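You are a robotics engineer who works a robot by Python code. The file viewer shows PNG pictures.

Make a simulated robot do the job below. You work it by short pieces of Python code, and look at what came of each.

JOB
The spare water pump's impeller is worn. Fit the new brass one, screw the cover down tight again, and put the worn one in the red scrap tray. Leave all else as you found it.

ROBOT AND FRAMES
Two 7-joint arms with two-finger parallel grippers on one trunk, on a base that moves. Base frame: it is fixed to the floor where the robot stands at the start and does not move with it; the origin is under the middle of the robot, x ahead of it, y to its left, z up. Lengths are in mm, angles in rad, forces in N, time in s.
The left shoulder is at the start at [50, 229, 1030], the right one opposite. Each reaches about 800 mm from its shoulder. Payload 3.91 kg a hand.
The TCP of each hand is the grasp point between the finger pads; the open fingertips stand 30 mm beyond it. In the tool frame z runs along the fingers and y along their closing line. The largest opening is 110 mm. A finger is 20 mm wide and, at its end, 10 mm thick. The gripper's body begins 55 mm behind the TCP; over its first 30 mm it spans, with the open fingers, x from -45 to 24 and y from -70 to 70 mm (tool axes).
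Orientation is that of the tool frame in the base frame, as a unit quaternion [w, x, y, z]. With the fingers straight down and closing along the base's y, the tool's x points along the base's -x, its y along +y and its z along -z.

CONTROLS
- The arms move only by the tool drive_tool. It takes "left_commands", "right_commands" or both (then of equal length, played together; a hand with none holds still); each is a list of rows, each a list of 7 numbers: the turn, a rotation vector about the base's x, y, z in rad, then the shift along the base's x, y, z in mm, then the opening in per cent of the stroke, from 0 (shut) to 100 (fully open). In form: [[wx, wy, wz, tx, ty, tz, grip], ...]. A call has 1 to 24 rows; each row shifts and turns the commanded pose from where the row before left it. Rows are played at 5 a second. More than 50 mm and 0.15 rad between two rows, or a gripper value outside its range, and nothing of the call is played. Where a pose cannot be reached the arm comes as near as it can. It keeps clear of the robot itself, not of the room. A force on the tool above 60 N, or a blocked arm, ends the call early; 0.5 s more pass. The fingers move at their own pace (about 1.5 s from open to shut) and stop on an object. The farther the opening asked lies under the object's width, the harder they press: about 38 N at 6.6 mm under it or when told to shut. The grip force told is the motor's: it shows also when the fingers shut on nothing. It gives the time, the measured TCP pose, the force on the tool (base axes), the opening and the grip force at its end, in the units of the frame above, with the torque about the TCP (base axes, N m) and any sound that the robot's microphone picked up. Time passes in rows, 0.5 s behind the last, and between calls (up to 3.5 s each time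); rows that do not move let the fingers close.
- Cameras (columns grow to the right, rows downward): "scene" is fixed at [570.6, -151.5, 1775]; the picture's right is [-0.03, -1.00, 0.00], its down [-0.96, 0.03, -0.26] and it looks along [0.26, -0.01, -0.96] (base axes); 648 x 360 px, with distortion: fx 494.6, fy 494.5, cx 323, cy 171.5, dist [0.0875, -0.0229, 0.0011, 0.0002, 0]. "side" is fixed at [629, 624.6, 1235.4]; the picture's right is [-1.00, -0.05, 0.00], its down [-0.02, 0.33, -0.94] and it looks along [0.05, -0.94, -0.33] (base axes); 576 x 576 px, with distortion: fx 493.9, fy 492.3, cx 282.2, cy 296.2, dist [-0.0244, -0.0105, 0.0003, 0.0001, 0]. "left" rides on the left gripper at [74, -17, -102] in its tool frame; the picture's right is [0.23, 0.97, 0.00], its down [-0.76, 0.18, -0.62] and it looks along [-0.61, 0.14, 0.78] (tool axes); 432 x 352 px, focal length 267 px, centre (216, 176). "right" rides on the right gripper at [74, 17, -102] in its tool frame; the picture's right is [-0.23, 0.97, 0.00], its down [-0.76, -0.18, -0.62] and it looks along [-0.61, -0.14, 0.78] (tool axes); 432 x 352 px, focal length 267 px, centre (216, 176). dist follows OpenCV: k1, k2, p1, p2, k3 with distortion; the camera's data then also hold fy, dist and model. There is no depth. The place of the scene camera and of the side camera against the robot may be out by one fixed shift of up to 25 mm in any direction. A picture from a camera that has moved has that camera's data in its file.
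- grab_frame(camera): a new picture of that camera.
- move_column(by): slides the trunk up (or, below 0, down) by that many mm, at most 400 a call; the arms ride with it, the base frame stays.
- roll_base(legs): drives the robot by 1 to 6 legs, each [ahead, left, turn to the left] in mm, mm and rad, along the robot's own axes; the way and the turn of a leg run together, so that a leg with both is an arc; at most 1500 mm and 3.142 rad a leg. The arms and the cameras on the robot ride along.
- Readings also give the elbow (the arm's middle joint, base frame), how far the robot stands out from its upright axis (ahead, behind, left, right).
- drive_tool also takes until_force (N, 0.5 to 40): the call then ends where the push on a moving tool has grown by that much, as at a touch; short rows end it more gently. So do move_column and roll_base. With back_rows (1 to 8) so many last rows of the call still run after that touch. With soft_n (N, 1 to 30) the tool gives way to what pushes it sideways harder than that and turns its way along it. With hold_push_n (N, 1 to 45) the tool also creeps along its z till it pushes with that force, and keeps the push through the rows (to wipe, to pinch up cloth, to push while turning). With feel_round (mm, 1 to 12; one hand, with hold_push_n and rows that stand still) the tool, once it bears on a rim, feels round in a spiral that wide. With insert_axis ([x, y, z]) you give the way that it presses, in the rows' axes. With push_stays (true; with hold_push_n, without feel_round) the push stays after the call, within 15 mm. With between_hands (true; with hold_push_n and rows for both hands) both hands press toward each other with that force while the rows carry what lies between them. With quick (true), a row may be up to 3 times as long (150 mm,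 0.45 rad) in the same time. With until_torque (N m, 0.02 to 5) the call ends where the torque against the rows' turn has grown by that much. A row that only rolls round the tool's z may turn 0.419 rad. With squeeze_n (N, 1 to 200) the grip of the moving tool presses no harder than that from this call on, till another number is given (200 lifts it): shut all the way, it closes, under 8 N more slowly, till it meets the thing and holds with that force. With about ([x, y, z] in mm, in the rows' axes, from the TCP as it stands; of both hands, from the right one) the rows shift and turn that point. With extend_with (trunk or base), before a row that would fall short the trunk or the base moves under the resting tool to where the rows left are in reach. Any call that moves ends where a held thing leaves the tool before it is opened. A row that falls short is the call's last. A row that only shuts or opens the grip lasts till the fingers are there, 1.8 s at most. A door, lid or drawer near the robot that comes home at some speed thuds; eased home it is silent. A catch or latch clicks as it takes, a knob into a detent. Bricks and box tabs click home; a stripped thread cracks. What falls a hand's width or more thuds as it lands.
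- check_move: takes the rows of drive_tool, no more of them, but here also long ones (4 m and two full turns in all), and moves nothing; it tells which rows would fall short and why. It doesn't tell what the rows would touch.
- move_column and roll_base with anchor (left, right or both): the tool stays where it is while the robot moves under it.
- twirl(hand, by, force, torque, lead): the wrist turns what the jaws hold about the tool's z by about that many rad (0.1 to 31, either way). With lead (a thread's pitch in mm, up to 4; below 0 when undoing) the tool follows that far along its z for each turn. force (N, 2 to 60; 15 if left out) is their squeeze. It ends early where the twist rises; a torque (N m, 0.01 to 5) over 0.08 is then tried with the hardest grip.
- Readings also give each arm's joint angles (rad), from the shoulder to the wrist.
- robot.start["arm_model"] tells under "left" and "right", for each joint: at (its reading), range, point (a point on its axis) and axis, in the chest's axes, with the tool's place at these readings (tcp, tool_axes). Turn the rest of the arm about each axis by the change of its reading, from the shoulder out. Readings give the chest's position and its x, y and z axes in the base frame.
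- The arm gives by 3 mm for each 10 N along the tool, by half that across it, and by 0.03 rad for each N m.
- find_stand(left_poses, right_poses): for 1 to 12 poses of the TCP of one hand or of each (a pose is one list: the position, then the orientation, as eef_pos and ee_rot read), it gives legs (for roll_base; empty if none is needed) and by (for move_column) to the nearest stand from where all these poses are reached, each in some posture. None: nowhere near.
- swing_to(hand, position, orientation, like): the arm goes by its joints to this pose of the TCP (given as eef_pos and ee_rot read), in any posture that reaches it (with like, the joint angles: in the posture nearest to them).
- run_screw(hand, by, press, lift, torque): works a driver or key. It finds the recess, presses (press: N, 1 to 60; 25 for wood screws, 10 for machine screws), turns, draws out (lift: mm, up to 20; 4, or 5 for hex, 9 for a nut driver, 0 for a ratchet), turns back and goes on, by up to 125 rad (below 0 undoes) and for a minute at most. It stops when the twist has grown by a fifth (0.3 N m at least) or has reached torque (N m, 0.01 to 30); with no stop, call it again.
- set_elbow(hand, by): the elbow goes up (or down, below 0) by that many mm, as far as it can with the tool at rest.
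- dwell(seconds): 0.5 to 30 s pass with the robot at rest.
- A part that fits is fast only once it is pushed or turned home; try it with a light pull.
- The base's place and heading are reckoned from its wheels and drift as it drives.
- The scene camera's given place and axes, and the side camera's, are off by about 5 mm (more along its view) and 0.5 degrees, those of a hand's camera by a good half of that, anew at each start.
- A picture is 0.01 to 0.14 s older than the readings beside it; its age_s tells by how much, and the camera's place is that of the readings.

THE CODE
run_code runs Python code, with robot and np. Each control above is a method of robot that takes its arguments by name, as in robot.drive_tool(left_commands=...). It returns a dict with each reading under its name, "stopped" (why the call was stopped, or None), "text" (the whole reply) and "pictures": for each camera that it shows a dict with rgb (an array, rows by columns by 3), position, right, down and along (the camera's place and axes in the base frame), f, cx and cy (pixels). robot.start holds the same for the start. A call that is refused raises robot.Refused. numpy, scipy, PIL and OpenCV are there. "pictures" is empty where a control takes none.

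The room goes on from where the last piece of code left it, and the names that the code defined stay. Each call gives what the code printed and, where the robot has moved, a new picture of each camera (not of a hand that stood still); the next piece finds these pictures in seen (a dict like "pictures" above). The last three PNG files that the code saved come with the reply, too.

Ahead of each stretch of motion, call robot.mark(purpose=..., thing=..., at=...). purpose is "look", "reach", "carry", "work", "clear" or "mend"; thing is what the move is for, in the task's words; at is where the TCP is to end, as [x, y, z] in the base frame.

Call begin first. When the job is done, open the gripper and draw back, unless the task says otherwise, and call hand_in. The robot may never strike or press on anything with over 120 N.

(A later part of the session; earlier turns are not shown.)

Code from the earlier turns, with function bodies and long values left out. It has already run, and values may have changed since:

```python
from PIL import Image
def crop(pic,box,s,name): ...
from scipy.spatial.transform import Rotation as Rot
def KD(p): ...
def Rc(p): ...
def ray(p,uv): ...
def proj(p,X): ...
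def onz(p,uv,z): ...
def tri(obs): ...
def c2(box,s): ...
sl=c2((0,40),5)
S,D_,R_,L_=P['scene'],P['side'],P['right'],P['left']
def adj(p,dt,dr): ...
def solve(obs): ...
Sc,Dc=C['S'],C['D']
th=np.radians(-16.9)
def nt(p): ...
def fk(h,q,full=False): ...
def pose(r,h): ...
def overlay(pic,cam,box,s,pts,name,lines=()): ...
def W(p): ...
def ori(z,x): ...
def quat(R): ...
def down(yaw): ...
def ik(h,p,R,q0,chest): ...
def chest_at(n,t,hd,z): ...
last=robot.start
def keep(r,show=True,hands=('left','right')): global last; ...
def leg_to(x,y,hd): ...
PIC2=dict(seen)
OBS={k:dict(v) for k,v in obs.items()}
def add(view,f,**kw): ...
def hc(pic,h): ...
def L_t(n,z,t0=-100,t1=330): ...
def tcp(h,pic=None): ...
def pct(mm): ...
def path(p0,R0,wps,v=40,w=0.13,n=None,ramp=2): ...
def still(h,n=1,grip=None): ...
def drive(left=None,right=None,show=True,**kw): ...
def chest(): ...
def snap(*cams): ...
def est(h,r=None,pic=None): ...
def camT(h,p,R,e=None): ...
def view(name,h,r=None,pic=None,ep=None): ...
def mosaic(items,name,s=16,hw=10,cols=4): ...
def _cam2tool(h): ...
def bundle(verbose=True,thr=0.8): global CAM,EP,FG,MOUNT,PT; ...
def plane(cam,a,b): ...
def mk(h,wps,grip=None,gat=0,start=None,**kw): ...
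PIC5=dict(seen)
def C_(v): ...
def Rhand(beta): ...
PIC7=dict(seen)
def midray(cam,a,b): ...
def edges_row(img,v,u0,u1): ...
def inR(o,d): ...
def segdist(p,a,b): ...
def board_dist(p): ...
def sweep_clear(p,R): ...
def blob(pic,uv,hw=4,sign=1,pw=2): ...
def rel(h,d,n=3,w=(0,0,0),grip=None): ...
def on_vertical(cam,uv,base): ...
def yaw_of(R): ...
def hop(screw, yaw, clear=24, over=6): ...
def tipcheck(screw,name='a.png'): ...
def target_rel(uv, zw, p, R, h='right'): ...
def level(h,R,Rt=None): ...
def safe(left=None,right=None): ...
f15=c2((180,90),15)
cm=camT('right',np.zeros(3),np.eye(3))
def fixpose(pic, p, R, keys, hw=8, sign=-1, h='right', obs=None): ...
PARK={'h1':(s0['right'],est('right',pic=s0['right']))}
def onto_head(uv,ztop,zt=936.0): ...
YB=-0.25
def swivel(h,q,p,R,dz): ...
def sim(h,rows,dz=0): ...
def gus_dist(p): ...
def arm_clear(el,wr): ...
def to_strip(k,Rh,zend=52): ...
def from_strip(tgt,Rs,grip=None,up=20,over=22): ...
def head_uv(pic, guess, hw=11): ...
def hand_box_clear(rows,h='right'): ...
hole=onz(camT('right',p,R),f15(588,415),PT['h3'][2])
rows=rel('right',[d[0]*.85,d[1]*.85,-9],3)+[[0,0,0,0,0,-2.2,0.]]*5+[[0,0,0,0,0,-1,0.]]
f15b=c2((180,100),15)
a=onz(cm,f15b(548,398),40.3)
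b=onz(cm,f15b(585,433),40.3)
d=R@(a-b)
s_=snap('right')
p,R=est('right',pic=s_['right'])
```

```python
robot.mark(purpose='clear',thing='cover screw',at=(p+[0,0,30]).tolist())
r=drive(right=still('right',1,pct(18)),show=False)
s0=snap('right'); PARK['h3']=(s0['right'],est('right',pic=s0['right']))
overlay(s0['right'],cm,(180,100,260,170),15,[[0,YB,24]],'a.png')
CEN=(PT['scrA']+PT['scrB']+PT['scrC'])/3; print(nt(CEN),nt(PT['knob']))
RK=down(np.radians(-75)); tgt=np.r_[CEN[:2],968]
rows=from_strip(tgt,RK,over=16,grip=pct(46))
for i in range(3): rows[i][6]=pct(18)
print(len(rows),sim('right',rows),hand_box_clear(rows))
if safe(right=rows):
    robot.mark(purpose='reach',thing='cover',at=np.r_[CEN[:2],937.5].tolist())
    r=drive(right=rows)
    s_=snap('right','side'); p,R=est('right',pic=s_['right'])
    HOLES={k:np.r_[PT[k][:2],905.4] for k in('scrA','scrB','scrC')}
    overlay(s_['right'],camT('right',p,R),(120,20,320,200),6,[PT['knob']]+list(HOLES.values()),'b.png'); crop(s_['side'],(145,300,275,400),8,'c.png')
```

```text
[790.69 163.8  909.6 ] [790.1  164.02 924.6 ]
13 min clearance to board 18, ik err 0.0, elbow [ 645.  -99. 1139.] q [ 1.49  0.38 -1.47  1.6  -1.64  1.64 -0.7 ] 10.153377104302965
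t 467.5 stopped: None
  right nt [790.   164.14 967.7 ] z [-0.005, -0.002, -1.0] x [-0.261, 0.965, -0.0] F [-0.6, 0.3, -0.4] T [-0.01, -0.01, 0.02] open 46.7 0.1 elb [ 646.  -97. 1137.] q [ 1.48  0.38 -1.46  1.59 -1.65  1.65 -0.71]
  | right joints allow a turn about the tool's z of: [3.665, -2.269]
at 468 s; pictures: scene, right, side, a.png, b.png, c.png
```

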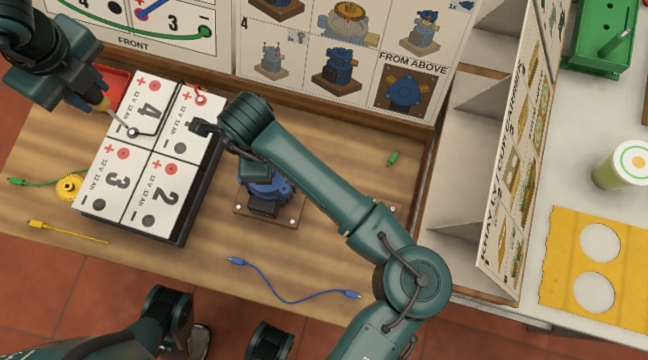

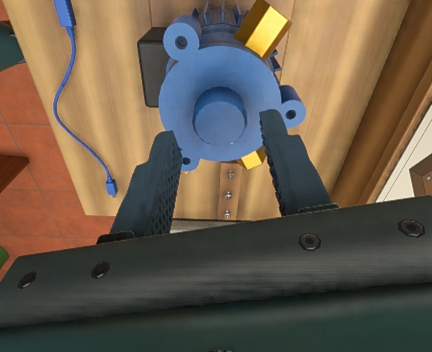

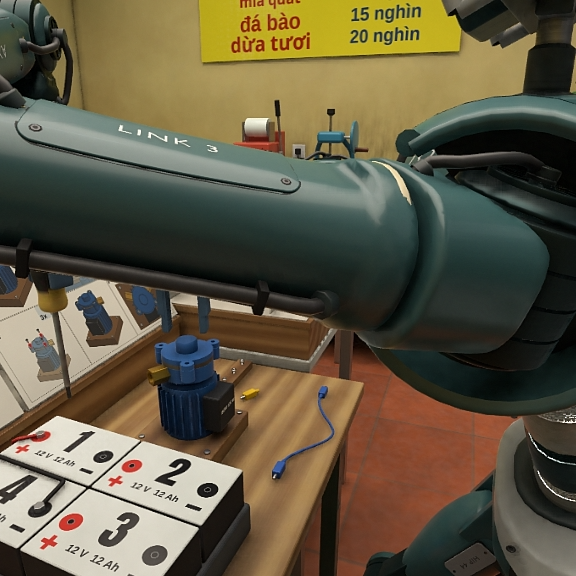

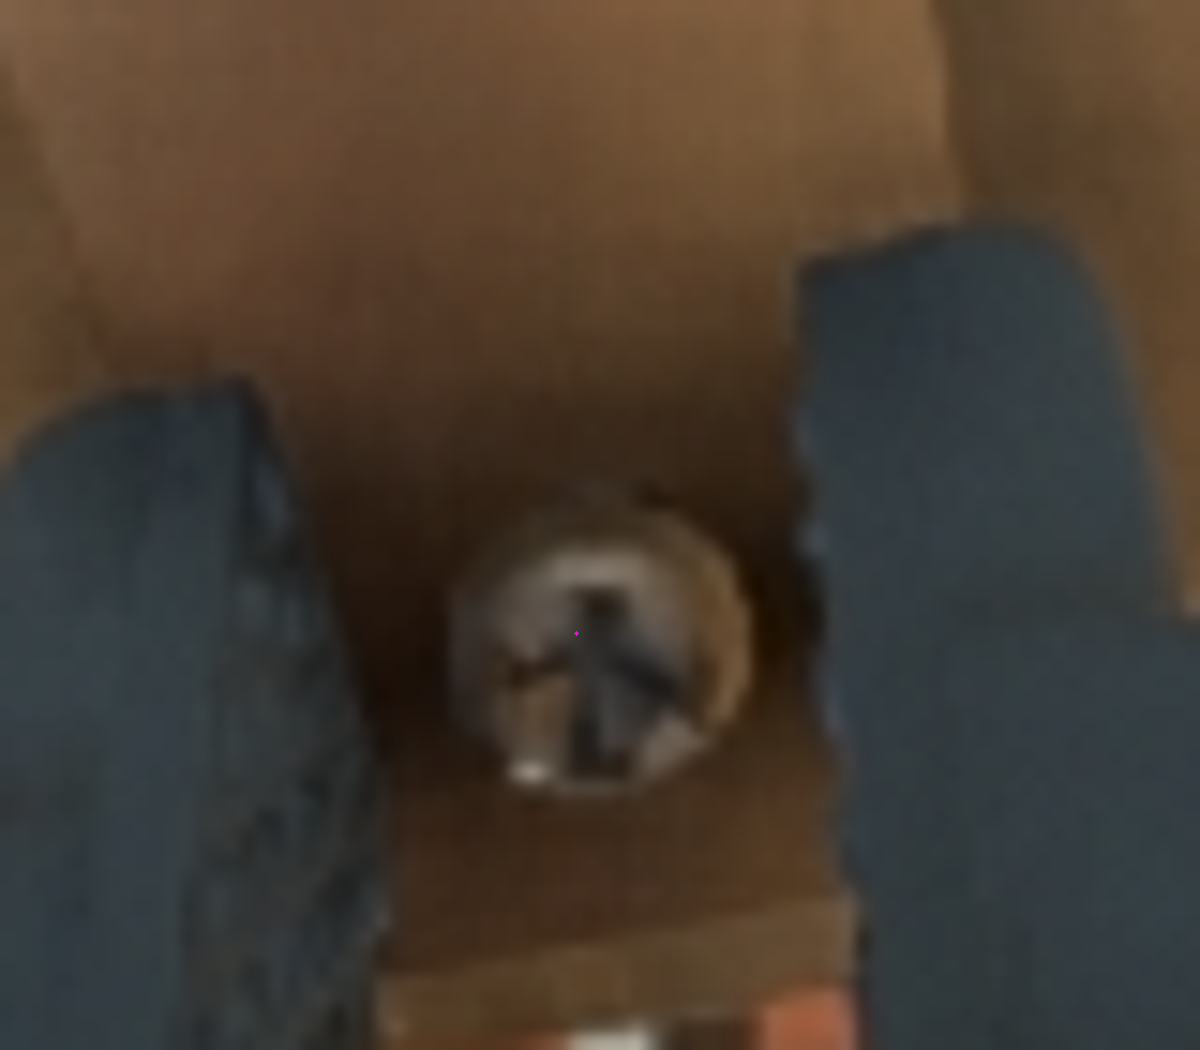

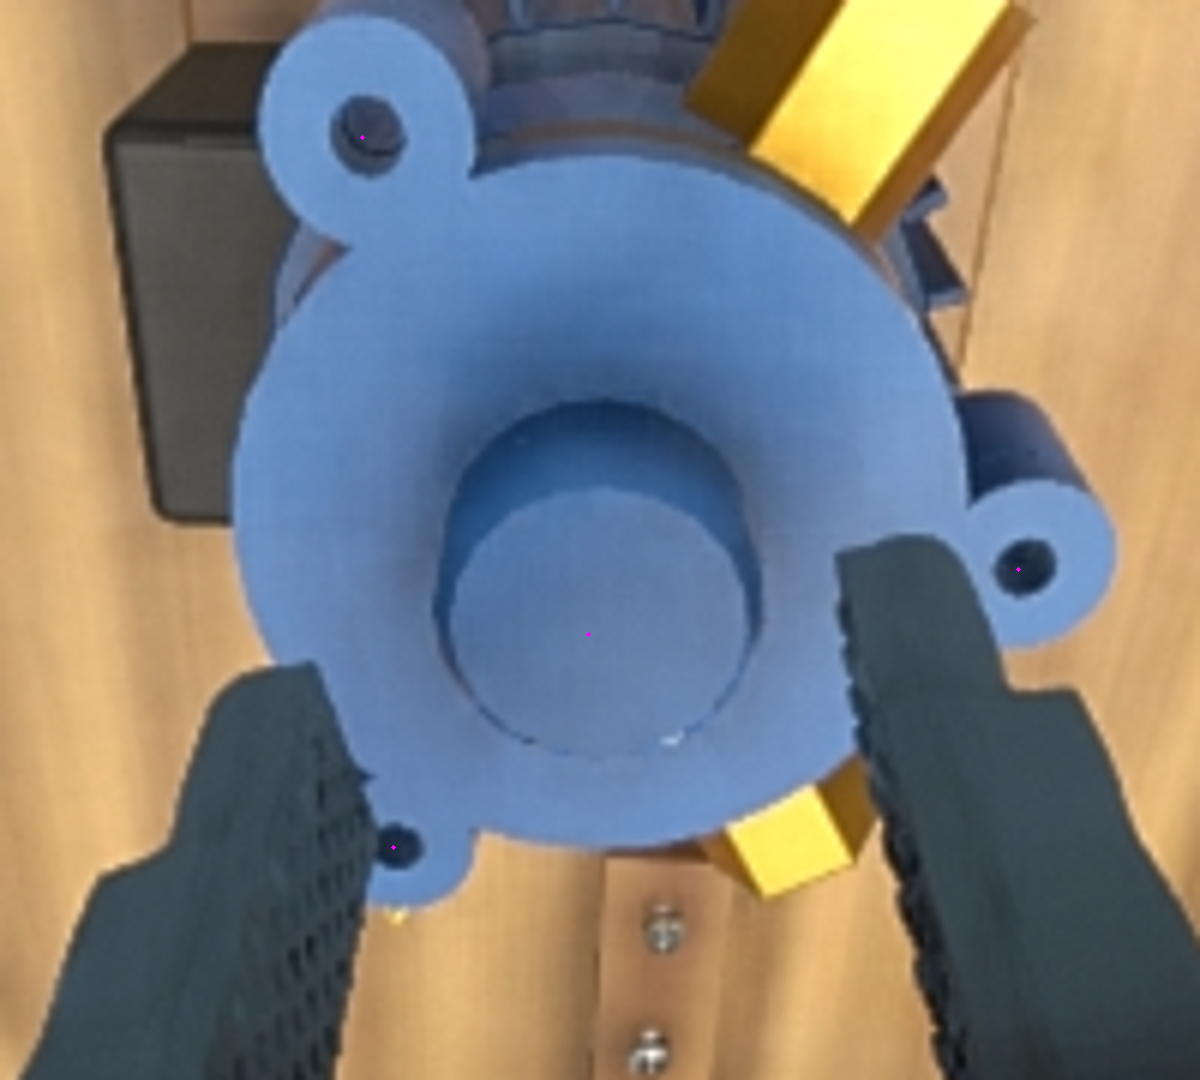

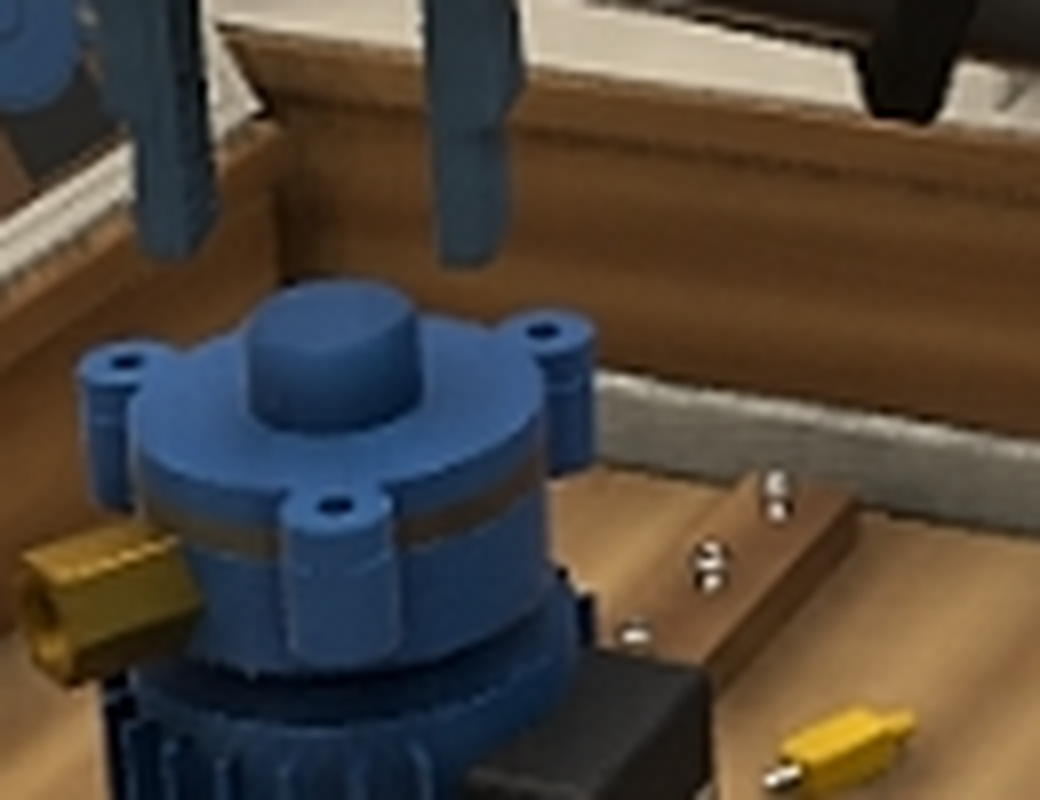

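```python
view('R11','right',pic=s_['right']); f6=c2((120,20),6); f8=c2((145,300),8)
add('R11',f6,hoB=(368,135),hoA=(1026,567),hoC=(397,846)); add('D',f8,hoA=(125,362),hoB=(336,505),hoC=(541,331))
c=camT('right',p,R); hs=np.array([onz(c,OBS[k]['R11'],905.4) for k in('hoA','hoB','hoC')]); print([nt(h) for h in hs],nt(hs.mean(0)))
d=np.r_[(hs.mean(0)-p-R@[0,YB,0])[:2],938-p[2]]; print(nt(d))
r=drive(right=rel('right',d,4,w=level('right',R)*.6)+still('right',1,0))
s_=snap('right'); COV0=(s_['right'],est('right',pic=s_['right'])); crop(s_['right'],(100,20,340,220),5,'a.png')
if 28<r['right_opening']<38:
    robot.mark(purpose='carry',thing='cover',at=W([680,35,780]).tolist())
    r=drive(right=rel('right',[0,0,34],7),until_force=25)
    s_=snap('right','side'); crop(s_['right'],(100,20,340,220),5,'b.png'); crop(s_['side'],(145,290,245,390),10,'c.png')
```

```text
[array([838.29, 164.02, 905.4 ]), array([767.82, 204.71, 905.4 ]), array([767.83, 123.36, 905.4 ])] [791.31 164.03 905.4 ]
[  0.85   0.08 -29.32]
t 469.3 stopped: None
  right nt [792.43 164.05 936.8 ] z [0.003, 0.001, -1.0] x [-0.261, 0.965, 0.0] F [-0.5, -0.1, -0.1] T [0.04, 0.12, -0.01] open 32.6 37.7 elb [ 642.  -98. 1122.] q [ 1.43  0.38 -1.49  1.58 -1.7   1.6  -0.71]
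  | right joints allow a turn about the tool's z of: [3.665, -2.269]
t 471.3 stopped: None
  right nt [792.41 165.5  973.  ] z [0.004, 0.003, -1.0] x [-0.261, 0.965, 0.001] F [-0.3, 0.3, -3.5] T [0.03, -0.01, -0.01] open 32.6 37.6 elb [ 644.  -97. 1134.] q [ 1.48  0.38 -1.45  1.59 -1.65  1.66 -0.71]
  | right joints allow a turn about the tool's z of: [3.665, -2.269]
at 471 s; pictures: scene, right, side, a.png, b.png, c.png
```

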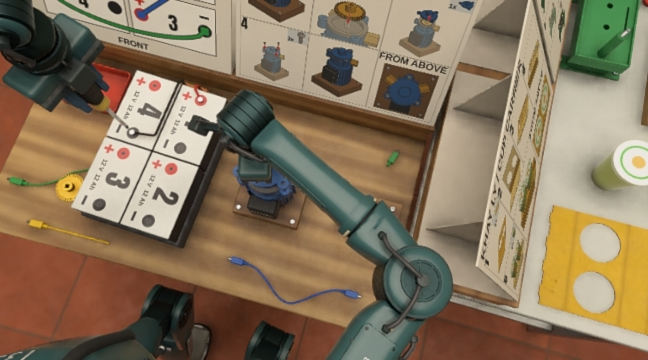

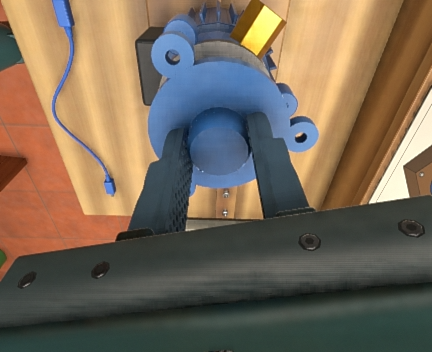

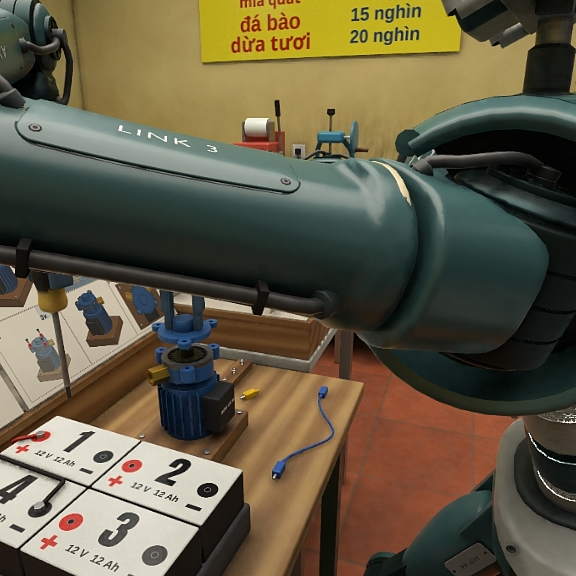

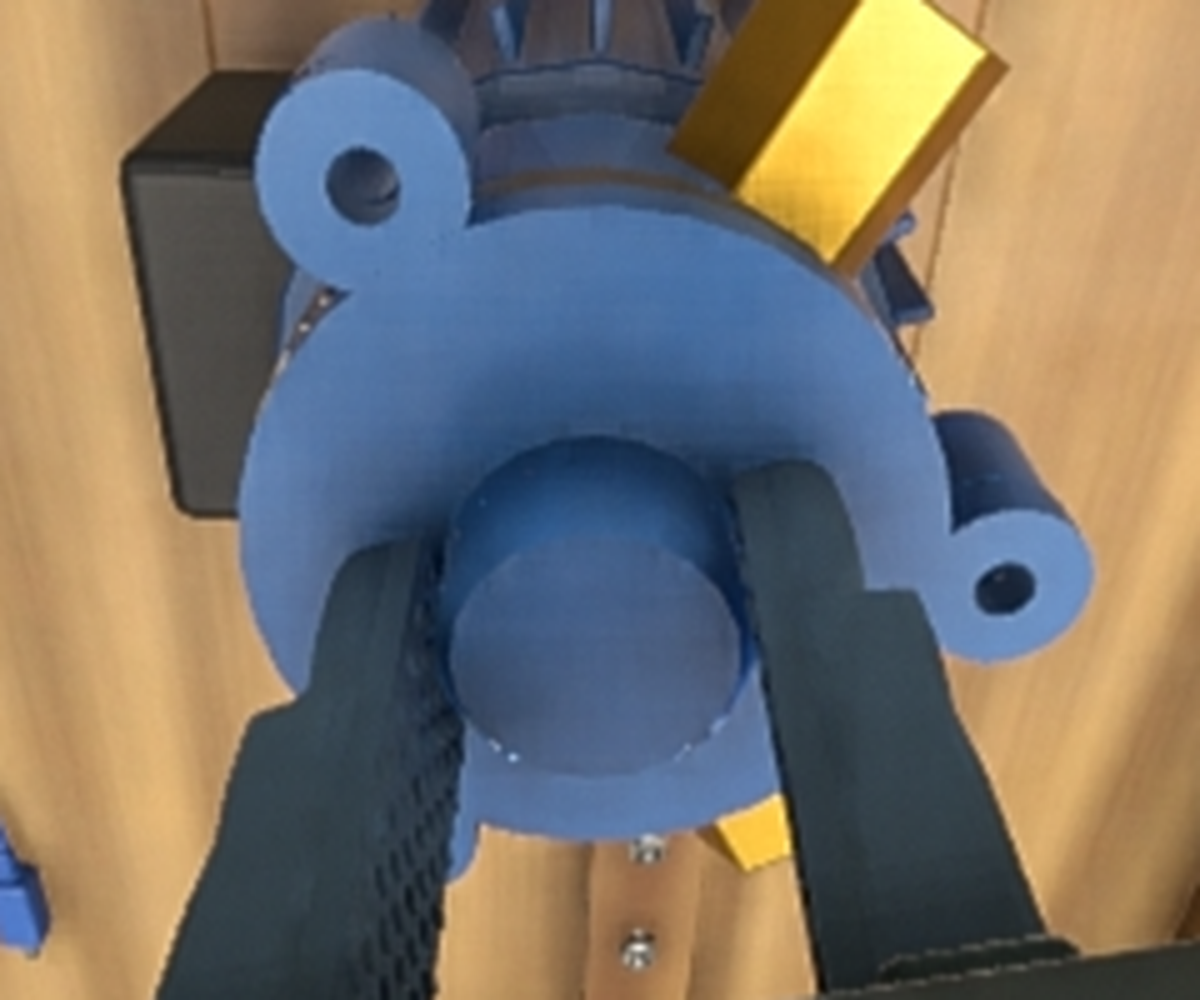

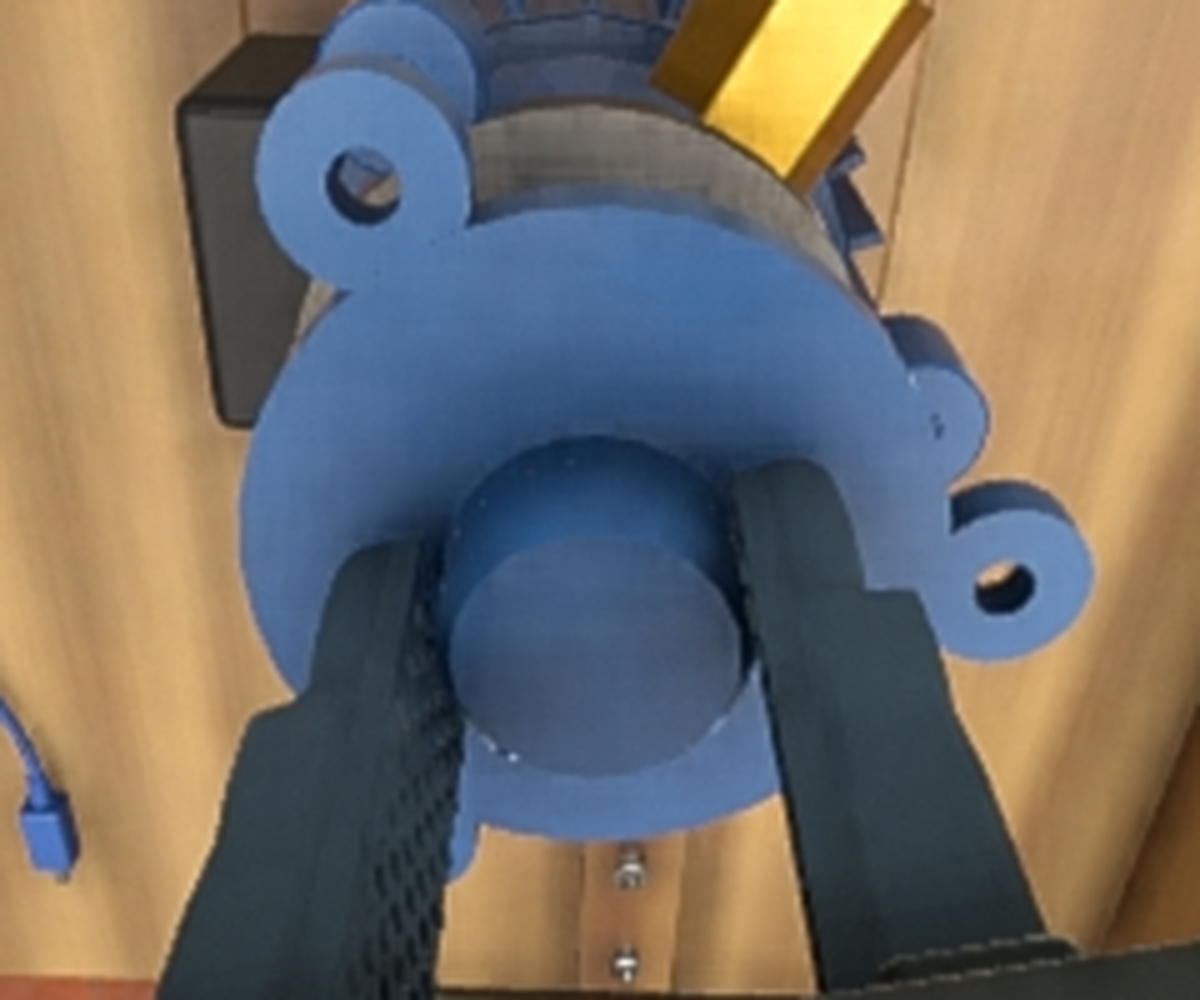

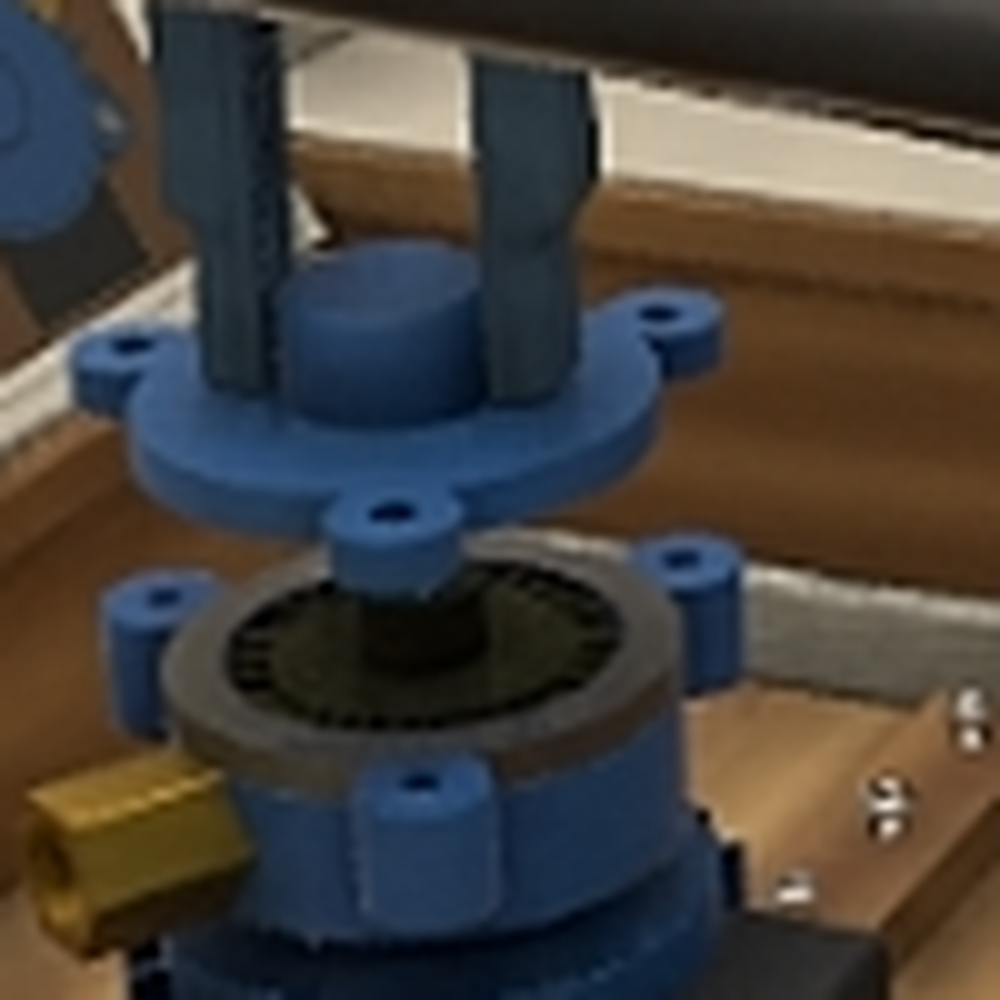

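```python
CT=W([675,36,739]); p,R=est('right')
circ=lambda c,r:[c+np.array([r*np.cos(a),r*np.sin(a),0]) for a in np.linspace(0,2*np.pi,25)]
overlay(S,CAM['S'],(220,170,420,340),6,[],'a.png',[circ(CT,41)]+[circ(CT+np.r_[(PT[k]-CEN)[:2],0],9.5) for k in('scrA','scrB','scrC')])
goal=CT+[0,0,39.4+7]
rows=mk('right',[(W([765,125,978]),RK),(W([690,50,945]),RK),(goal+[0,0,60],RK),(goal,RK)],v=32,ramp=2.5)
print(len(rows),sim('right',rows),safe(right=rows))
pp=p.copy()
for row in rows: pp=pp+row[3:6]; print(nt(pp).round(),end=' ')
```

```text
13 min clearance to board 31, ik err 0.0, elbow [ 535. -216. 1062.] q [ 1.11  0.86 -1.65  1.99 -2.04  1.31 -0.71] True
[789. 160. 973.] [779. 144. 977.] [761. 120. 978.] [738.  96. 973.] [714.  72. 964.] [695.  55. 951.] [686.  46. 935.] [680.  41. 907.] [676.  37. 872.] [675.  36. 840.] [675.  36. 810.] [675.  36. 792.] [675.  36. 785.]
at 471 s; pictures: scene, side, a.png
```

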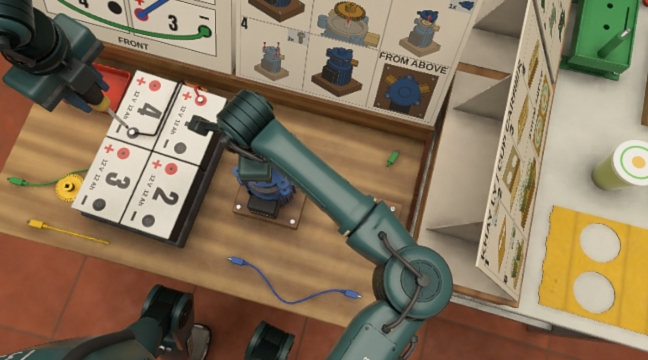

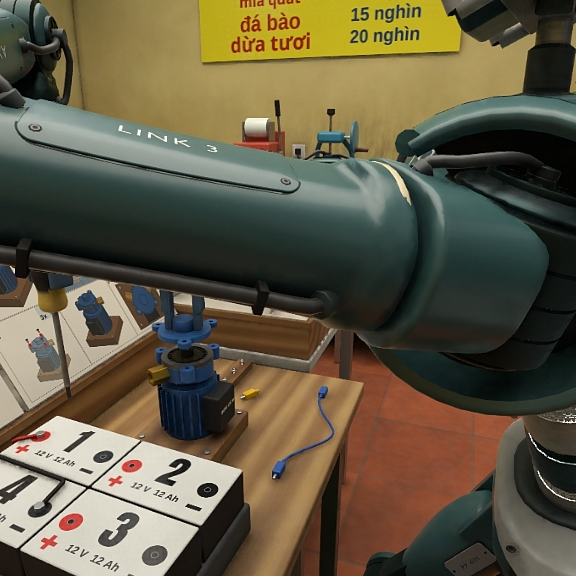

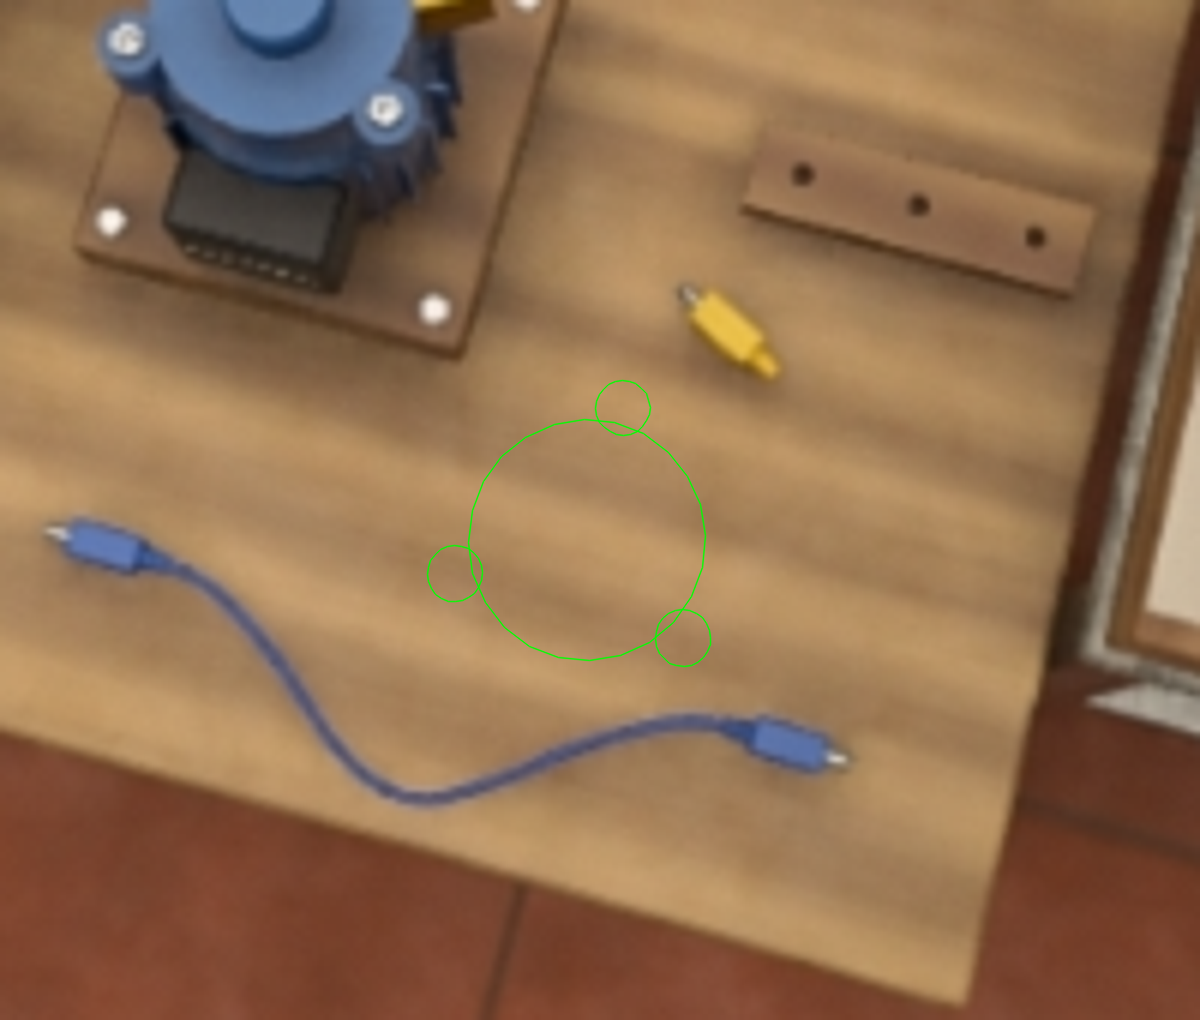

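```python
r=drive(right=rows,show=False)
r=drive(right=[[0,0,0,0,0,-2.,0.]]*5,until_force=4)
s_=snap('right','side','scene'); COV1=(s_['right'],est('right',pic=s_['right']))
crop(s_['scene'],(230,135,310,205),14,'a.png'); crop(s_['side'],(145,320,235,390),12,'b.png'); PIC12=s_
```

```text
t 475.9 stopped: stopped in row 5 (right hand): the force on the tool changed by as much as was asked; the commanded pose now lies on the row's line, as far along as the tool got
  right nt [674.85  34.37 779.6 ] z [0.003, 0.001, -1.0] x [-0.261, 0.965, 0.0] F [-0.2, 0.7, -2.1] T [-0.01, -0.01, 0.02] open 32.6 37.9 elb [ 531. -215. 1062.] q [ 1.1   0.86 -1.67  1.97 -2.05  1.29 -0.71]
  | right joints allow a turn about the tool's z of: [4.363, -2.443] | stopped in row 5 (right hand): the force on the tool changed by as much as was asked; the commanded pose now lies on the row's line, as far along as the tool got
at 476 s; pictures: scene, right, side, a.png, b.png
```

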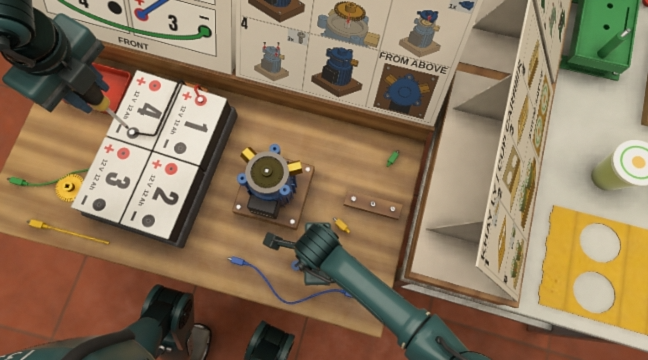

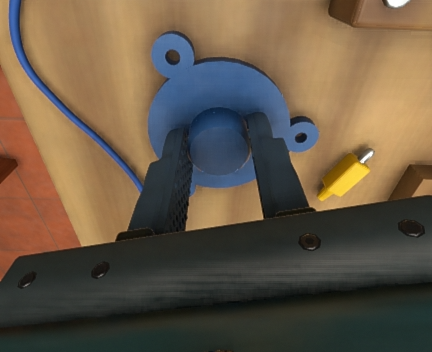

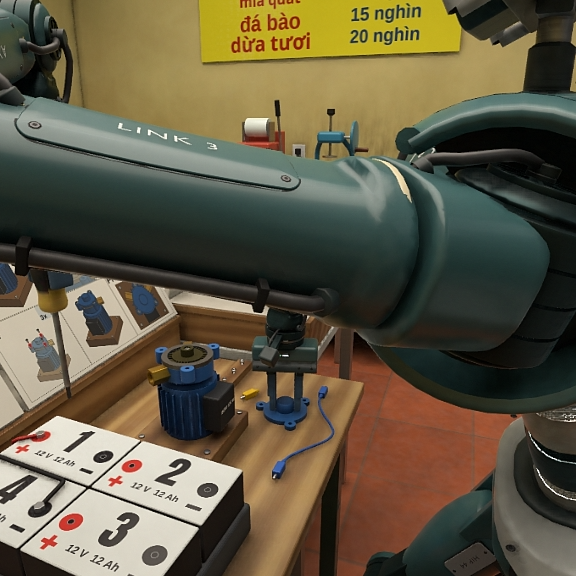

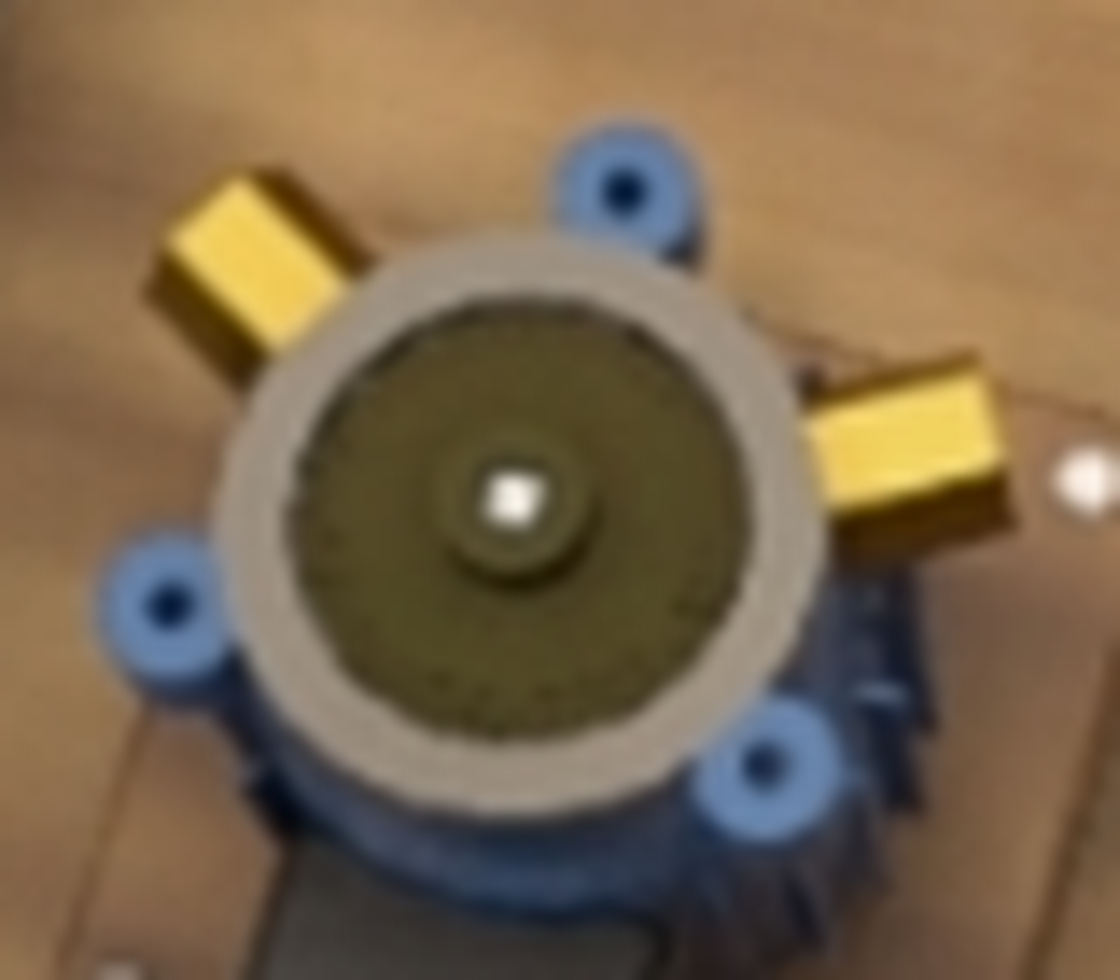

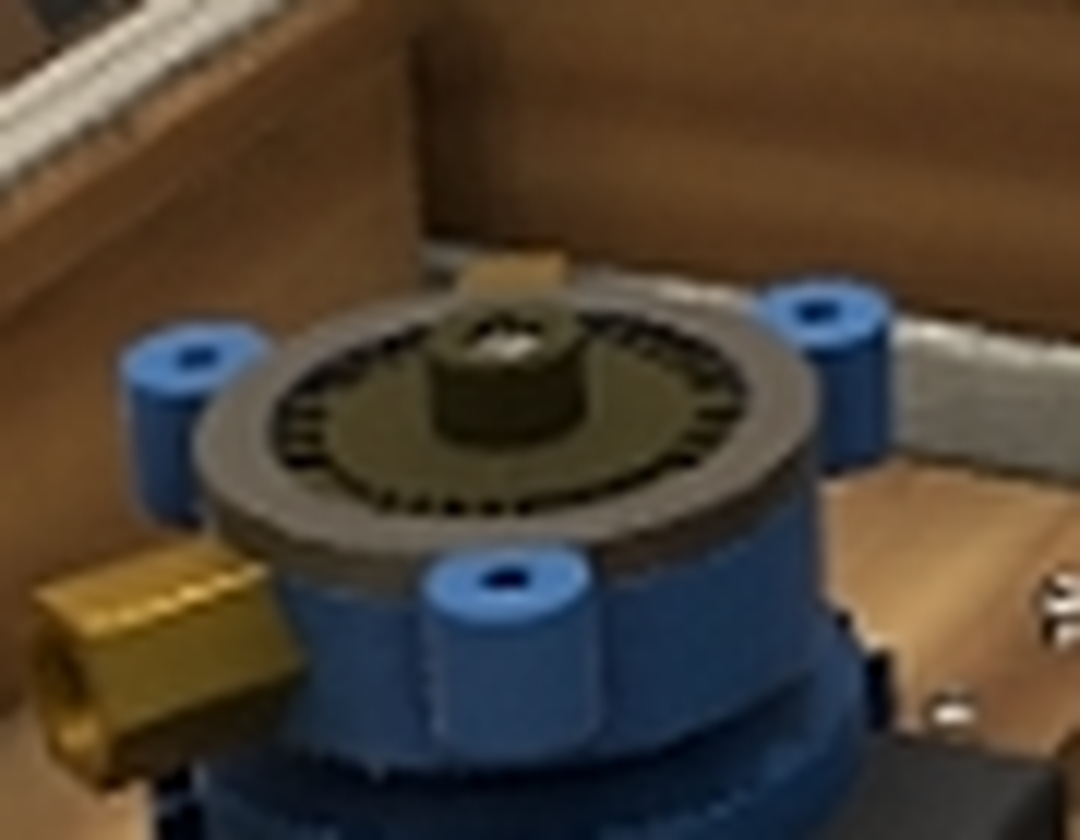

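```python
sL=snap('left')['left']; cLp=camT('left',*est('left',pic=sL))
crop(sL,(0,0,160,210),5,'a.png'); crop(PIC12['scene'],(100,270,320,360),6,'b.png')
im1=Image.fromarray(PIC5['left']['rgb']).crop((365,0,432,50)).resize((67*9,50*9),Image.LANCZOS); im2=Image.fromarray(PIC2['left']['rgb']).crop((315,0,382,50)).resize((67*9,50*9),Image.LANCZOS)
im3=Image.fromarray(PIC7['right']['rgb']).crop((140,0,207,50)).resize((67*9,50*9),Image.LANCZOS); im4=Image.fromarray(S['rgb']).crop((35,162,102,212)).resize((67*9,50*9),Image.LANCZOS)
Image.fromarray(np.vstack([np.hstack([im1,im2]),np.hstack([im3,im4])])).save('c.png')
print(last['stands out'],last['robot x, y, heading'])
```

```text
[508.0, 295.0, 491.0, 512.0] [385.2, 149.4, -0.369]
at 476 s; pictures: a.png, b.png, c.png
```

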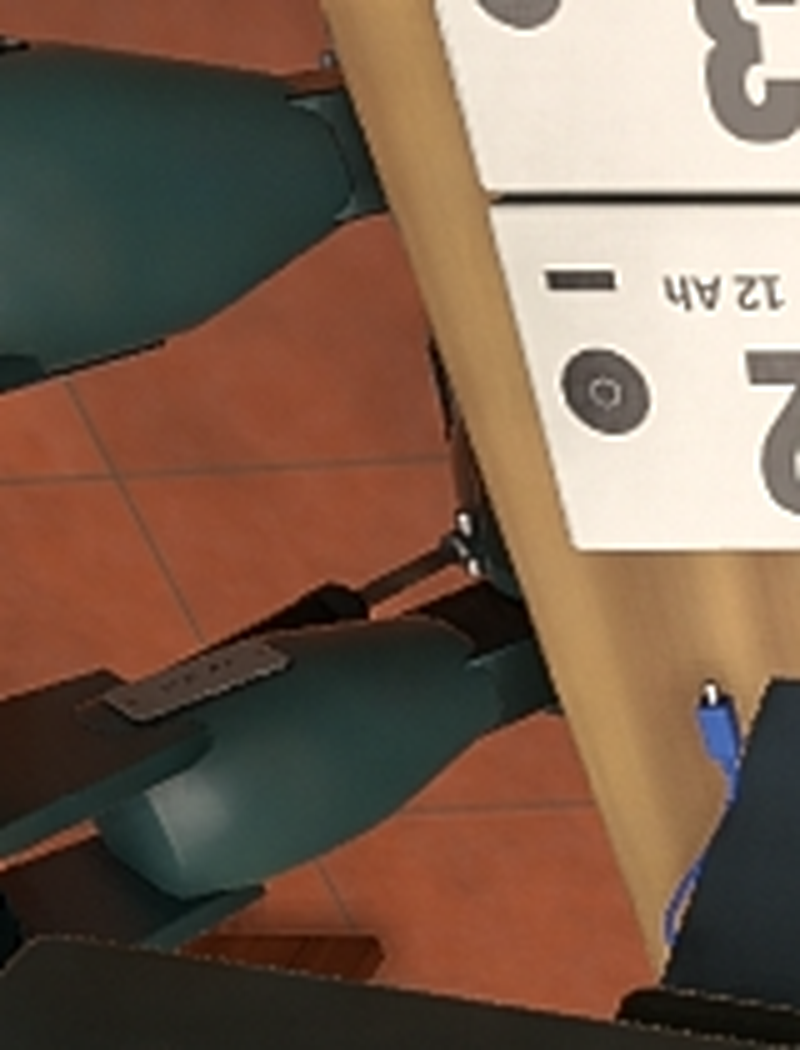

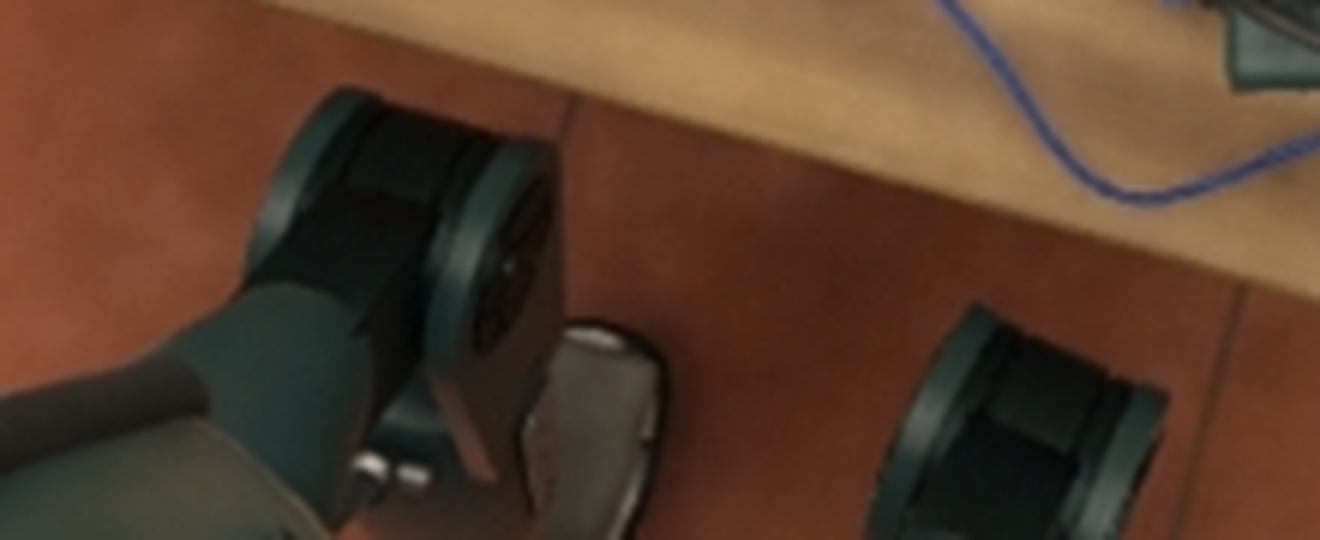

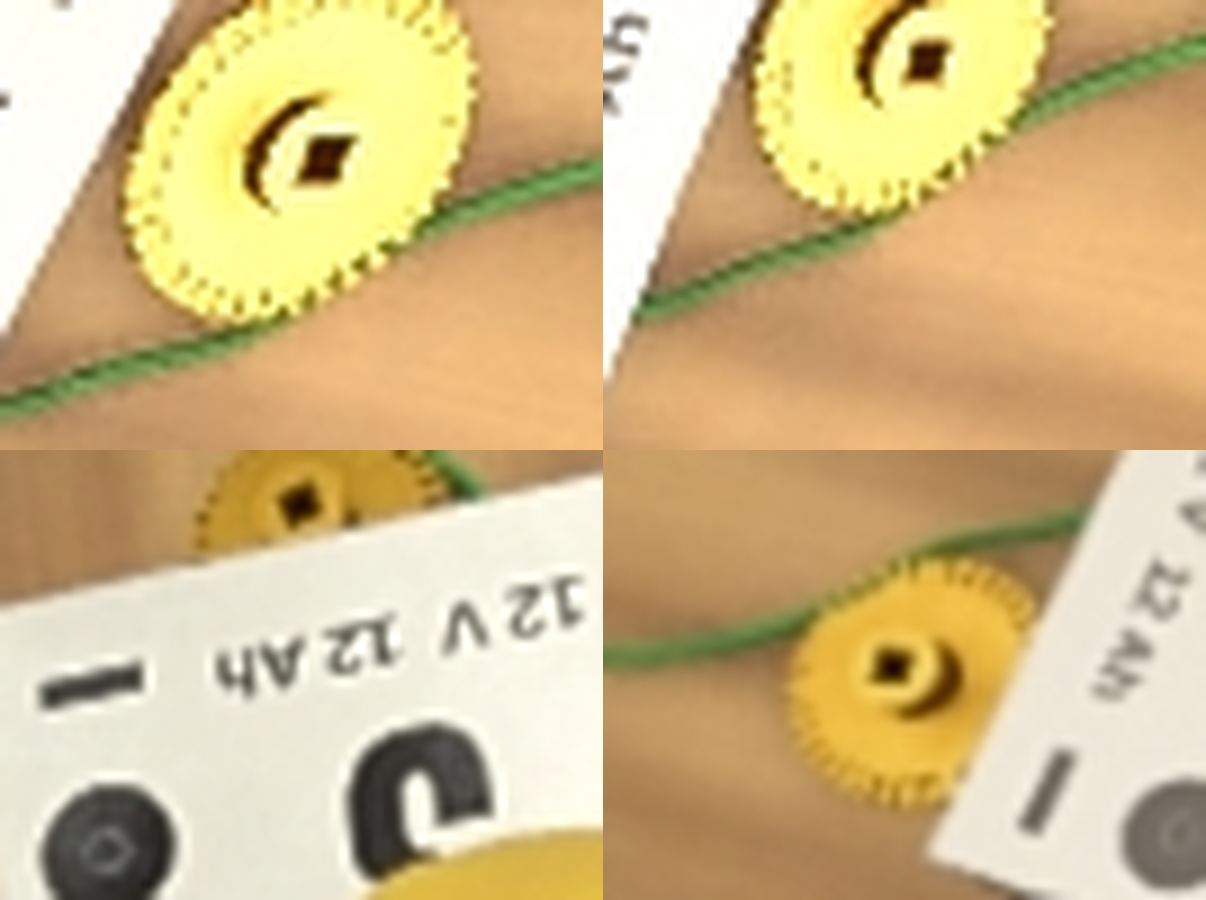

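```python
g6=c2((100,270),6)
ch0=nt(last['chest position']); hd0=last['robot x, y, heading'][2]-th; print(ch0,np.degrees(hd0))
def inrobot(p): q=nt(p); return Rot.from_euler('z',-hd0).as_matrix()@(q-[ch0[0],ch0[1],0])
for n,uv in dict(LkneeOut=(345,88),LkneeIn=(555,142),RkneeIn=(978,303),RkneeOut=(1168,393),Lhub=(510,266)).items():
    print(n,[inrobot(onz(CAM['S'],g6(*uv),z)).round() for z in(500,560,620)])
print('toe',inrobot(onz(CAM['S'],g6(600,322),20)))
o,d=ray(Dc,(513,535)); print([ (o+d*(y-o[1])/d[1]).round() for y in(-100,-150)])
i9=lambda box,off:(lambda x,y:(box[0]+(x-off[0])/9-.5,box[1]+(y-off[1])/9-.5))
IMPN,e=tri([(CAM['L5'],i9((365,0),(0,0))(326,157)),(CAM['L2'],i9((315,0),(603,0))(925,62)),(C_('R7'),i9((140,0),(0,450))(299,504)),(CAM['S'],i9((35,162),(603,450))(890,667))]); print('new hub top',nt(IMPN),e)
print('old hub top',[(nt(x[0]),x[1]) for x in [tri([(CAM['S'],c2((230,135),14)(513,497)),(CAM['D'],c2((145,320),12)(506,333))])]])
for k,(a,b) in dict(A=((626,191),(199,358)),B=((170,604),(507,578)),C=((766,767),(818,312))).items():
    x=tri([(CAM['S'],c2((230,135),14)(*a)),(CAM['D'],c2((145,320),12)(*b))]); print(k,nt(x[0]),x[1])
for n,uv in dict(a=(378,97),b=(655,168),c=(575,368),d=(293,283)).items(): print('tray',n,nt(onz(CAM['S'],sl(*uv),765)))
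print('tray corner',[(nt(x[0]),x[1]) for x in [tri([(CAM['S'],sl(293,283)),(CAM['L2'],(352,103))]),tri([(CAM['S'],sl(378,97)),(CAM['L2'],(333,139))])]])
print('table leg foot',nt(onz(CAM['L'],(273,103),0)),nt(onz(C_('L'),(273,103),0)))
for n,uv in dict(a=(684,151),d=(355,834)).items(): print('bat',n,nt(onz(CAM['S'],sl(*uv),837)))
```

```text
[ 325.06  253.44 1162.3 ] -4.242142640327378
LkneeOut [array([195., 174., 500.]), array([199., 155., 560.]), array([203., 136., 620.])]
LkneeIn [array([204.,  83., 500.]), array([207.,  69., 560.]), array([211.,  54., 620.])]
RkneeIn [array([ 202., -105.,  500.]), array([ 206., -111.,  560.]), array([ 209., -117.,  620.])]
RkneeOut [array([ 196., -190.,  500.]), array([ 199., -192.,  560.]), array([ 203., -194.,  620.])]
Lhub [array([153.,  81., 500.]), array([159.,  66., 560.]), array([165.,  51., 620.])]
toe [ 94.83 137.45  20.  ]
[array([ 237., -100.,  535.]), array([ 210., -150.,  486.])]
new hub top [684.57 579.79 756.79] [0.5, 0.5, 0.7, 0.4]
old hub top [(array([790.27, 163.58, 908.86]), [0.2, 0.2])]
A [837.4  163.57 897.63] [0.2, 0.2]
B [767.05 204.57 897.86] [0.1, 0.1]
C [766.82 123.13 897.68] [0.0, 0.0]
tray a [956.18 669.05 765.  ]
tray b [957.37 542.69 765.  ]
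tray c [859.47 541.59 765.  ]
tray d [863.85 669.51 765.  ]
tray corner [(array([864.43, 671.75, 759.39]), [1.4, 1.4]), (array([945.52, 649.63, 792.12]), [1.5, 1.5])]
table leg foot [604.9  687.21   0.  ] [604.11 685.79   0.  ]
bat a [941.44 495.94 837.  ]
bat d [640.99 511.32 837.  ]
at 476 s; pictures: none, as the robot has not moved
```

```python
robot.mark(purpose='clear',thing='cover',at=W([675,36,830]).tolist())
r=drive(right=still('right',1,pct(44)),show=False)
p,R=est('right'); COVT=(p,R)
tgt=np.r_[CEN[:2],955]
rows=mk('right',[(p+[0,0,45],RK),(W([688,48,935]),RK),(W([750,115,970]),RK),(tgt+[0,0,10],RK),(tgt,RK)],v=38,ramp=2.5,grip=pct(30),gat=3)
print(len(rows),sim('right',rows))
if safe(right=rows):
    robot.mark(purpose='reach',thing='worn impeller',at=np.r_[CEN[:2],928.5].tolist())
    r=drive(right=rows)
    s_=snap('right','side'); p,R=est('right',pic=s_['right']); view('R13','right',pic=s_['right'])
    overlay(s_['right'],camT('right',p,R),(120,20,320,200),6,[np.r_[CEN[:2],908.9]]+[np.r_[PT[k][:2],897.7] for k in('scrA','scrB','scrC')],'a.png')
```

```text
12 min clearance to board 33, ik err 0.0, elbow [ 642.  -97. 1131.] q [ 1.46  0.38 -1.48  1.58 -1.67  1.62 -0.71]
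t 479.4 stopped: None
  right nt [791.04 165.19 954.2 ] z [-0.005, -0.004, -1.0] x [-0.258, 0.966, -0.003] F [-0.1, -0.7, -0.2] T [-0.01, -0.02, 0.0] open 29.8 0.1 elb [ 642.  -98. 1131.] q [ 1.45  0.38 -1.47  1.59 -1.68  1.63 -0.71]
  | right joints allow a turn about the tool's z of: [3.84, -2.269]
at 479 s; pictures: scene, right, side, a.png
```

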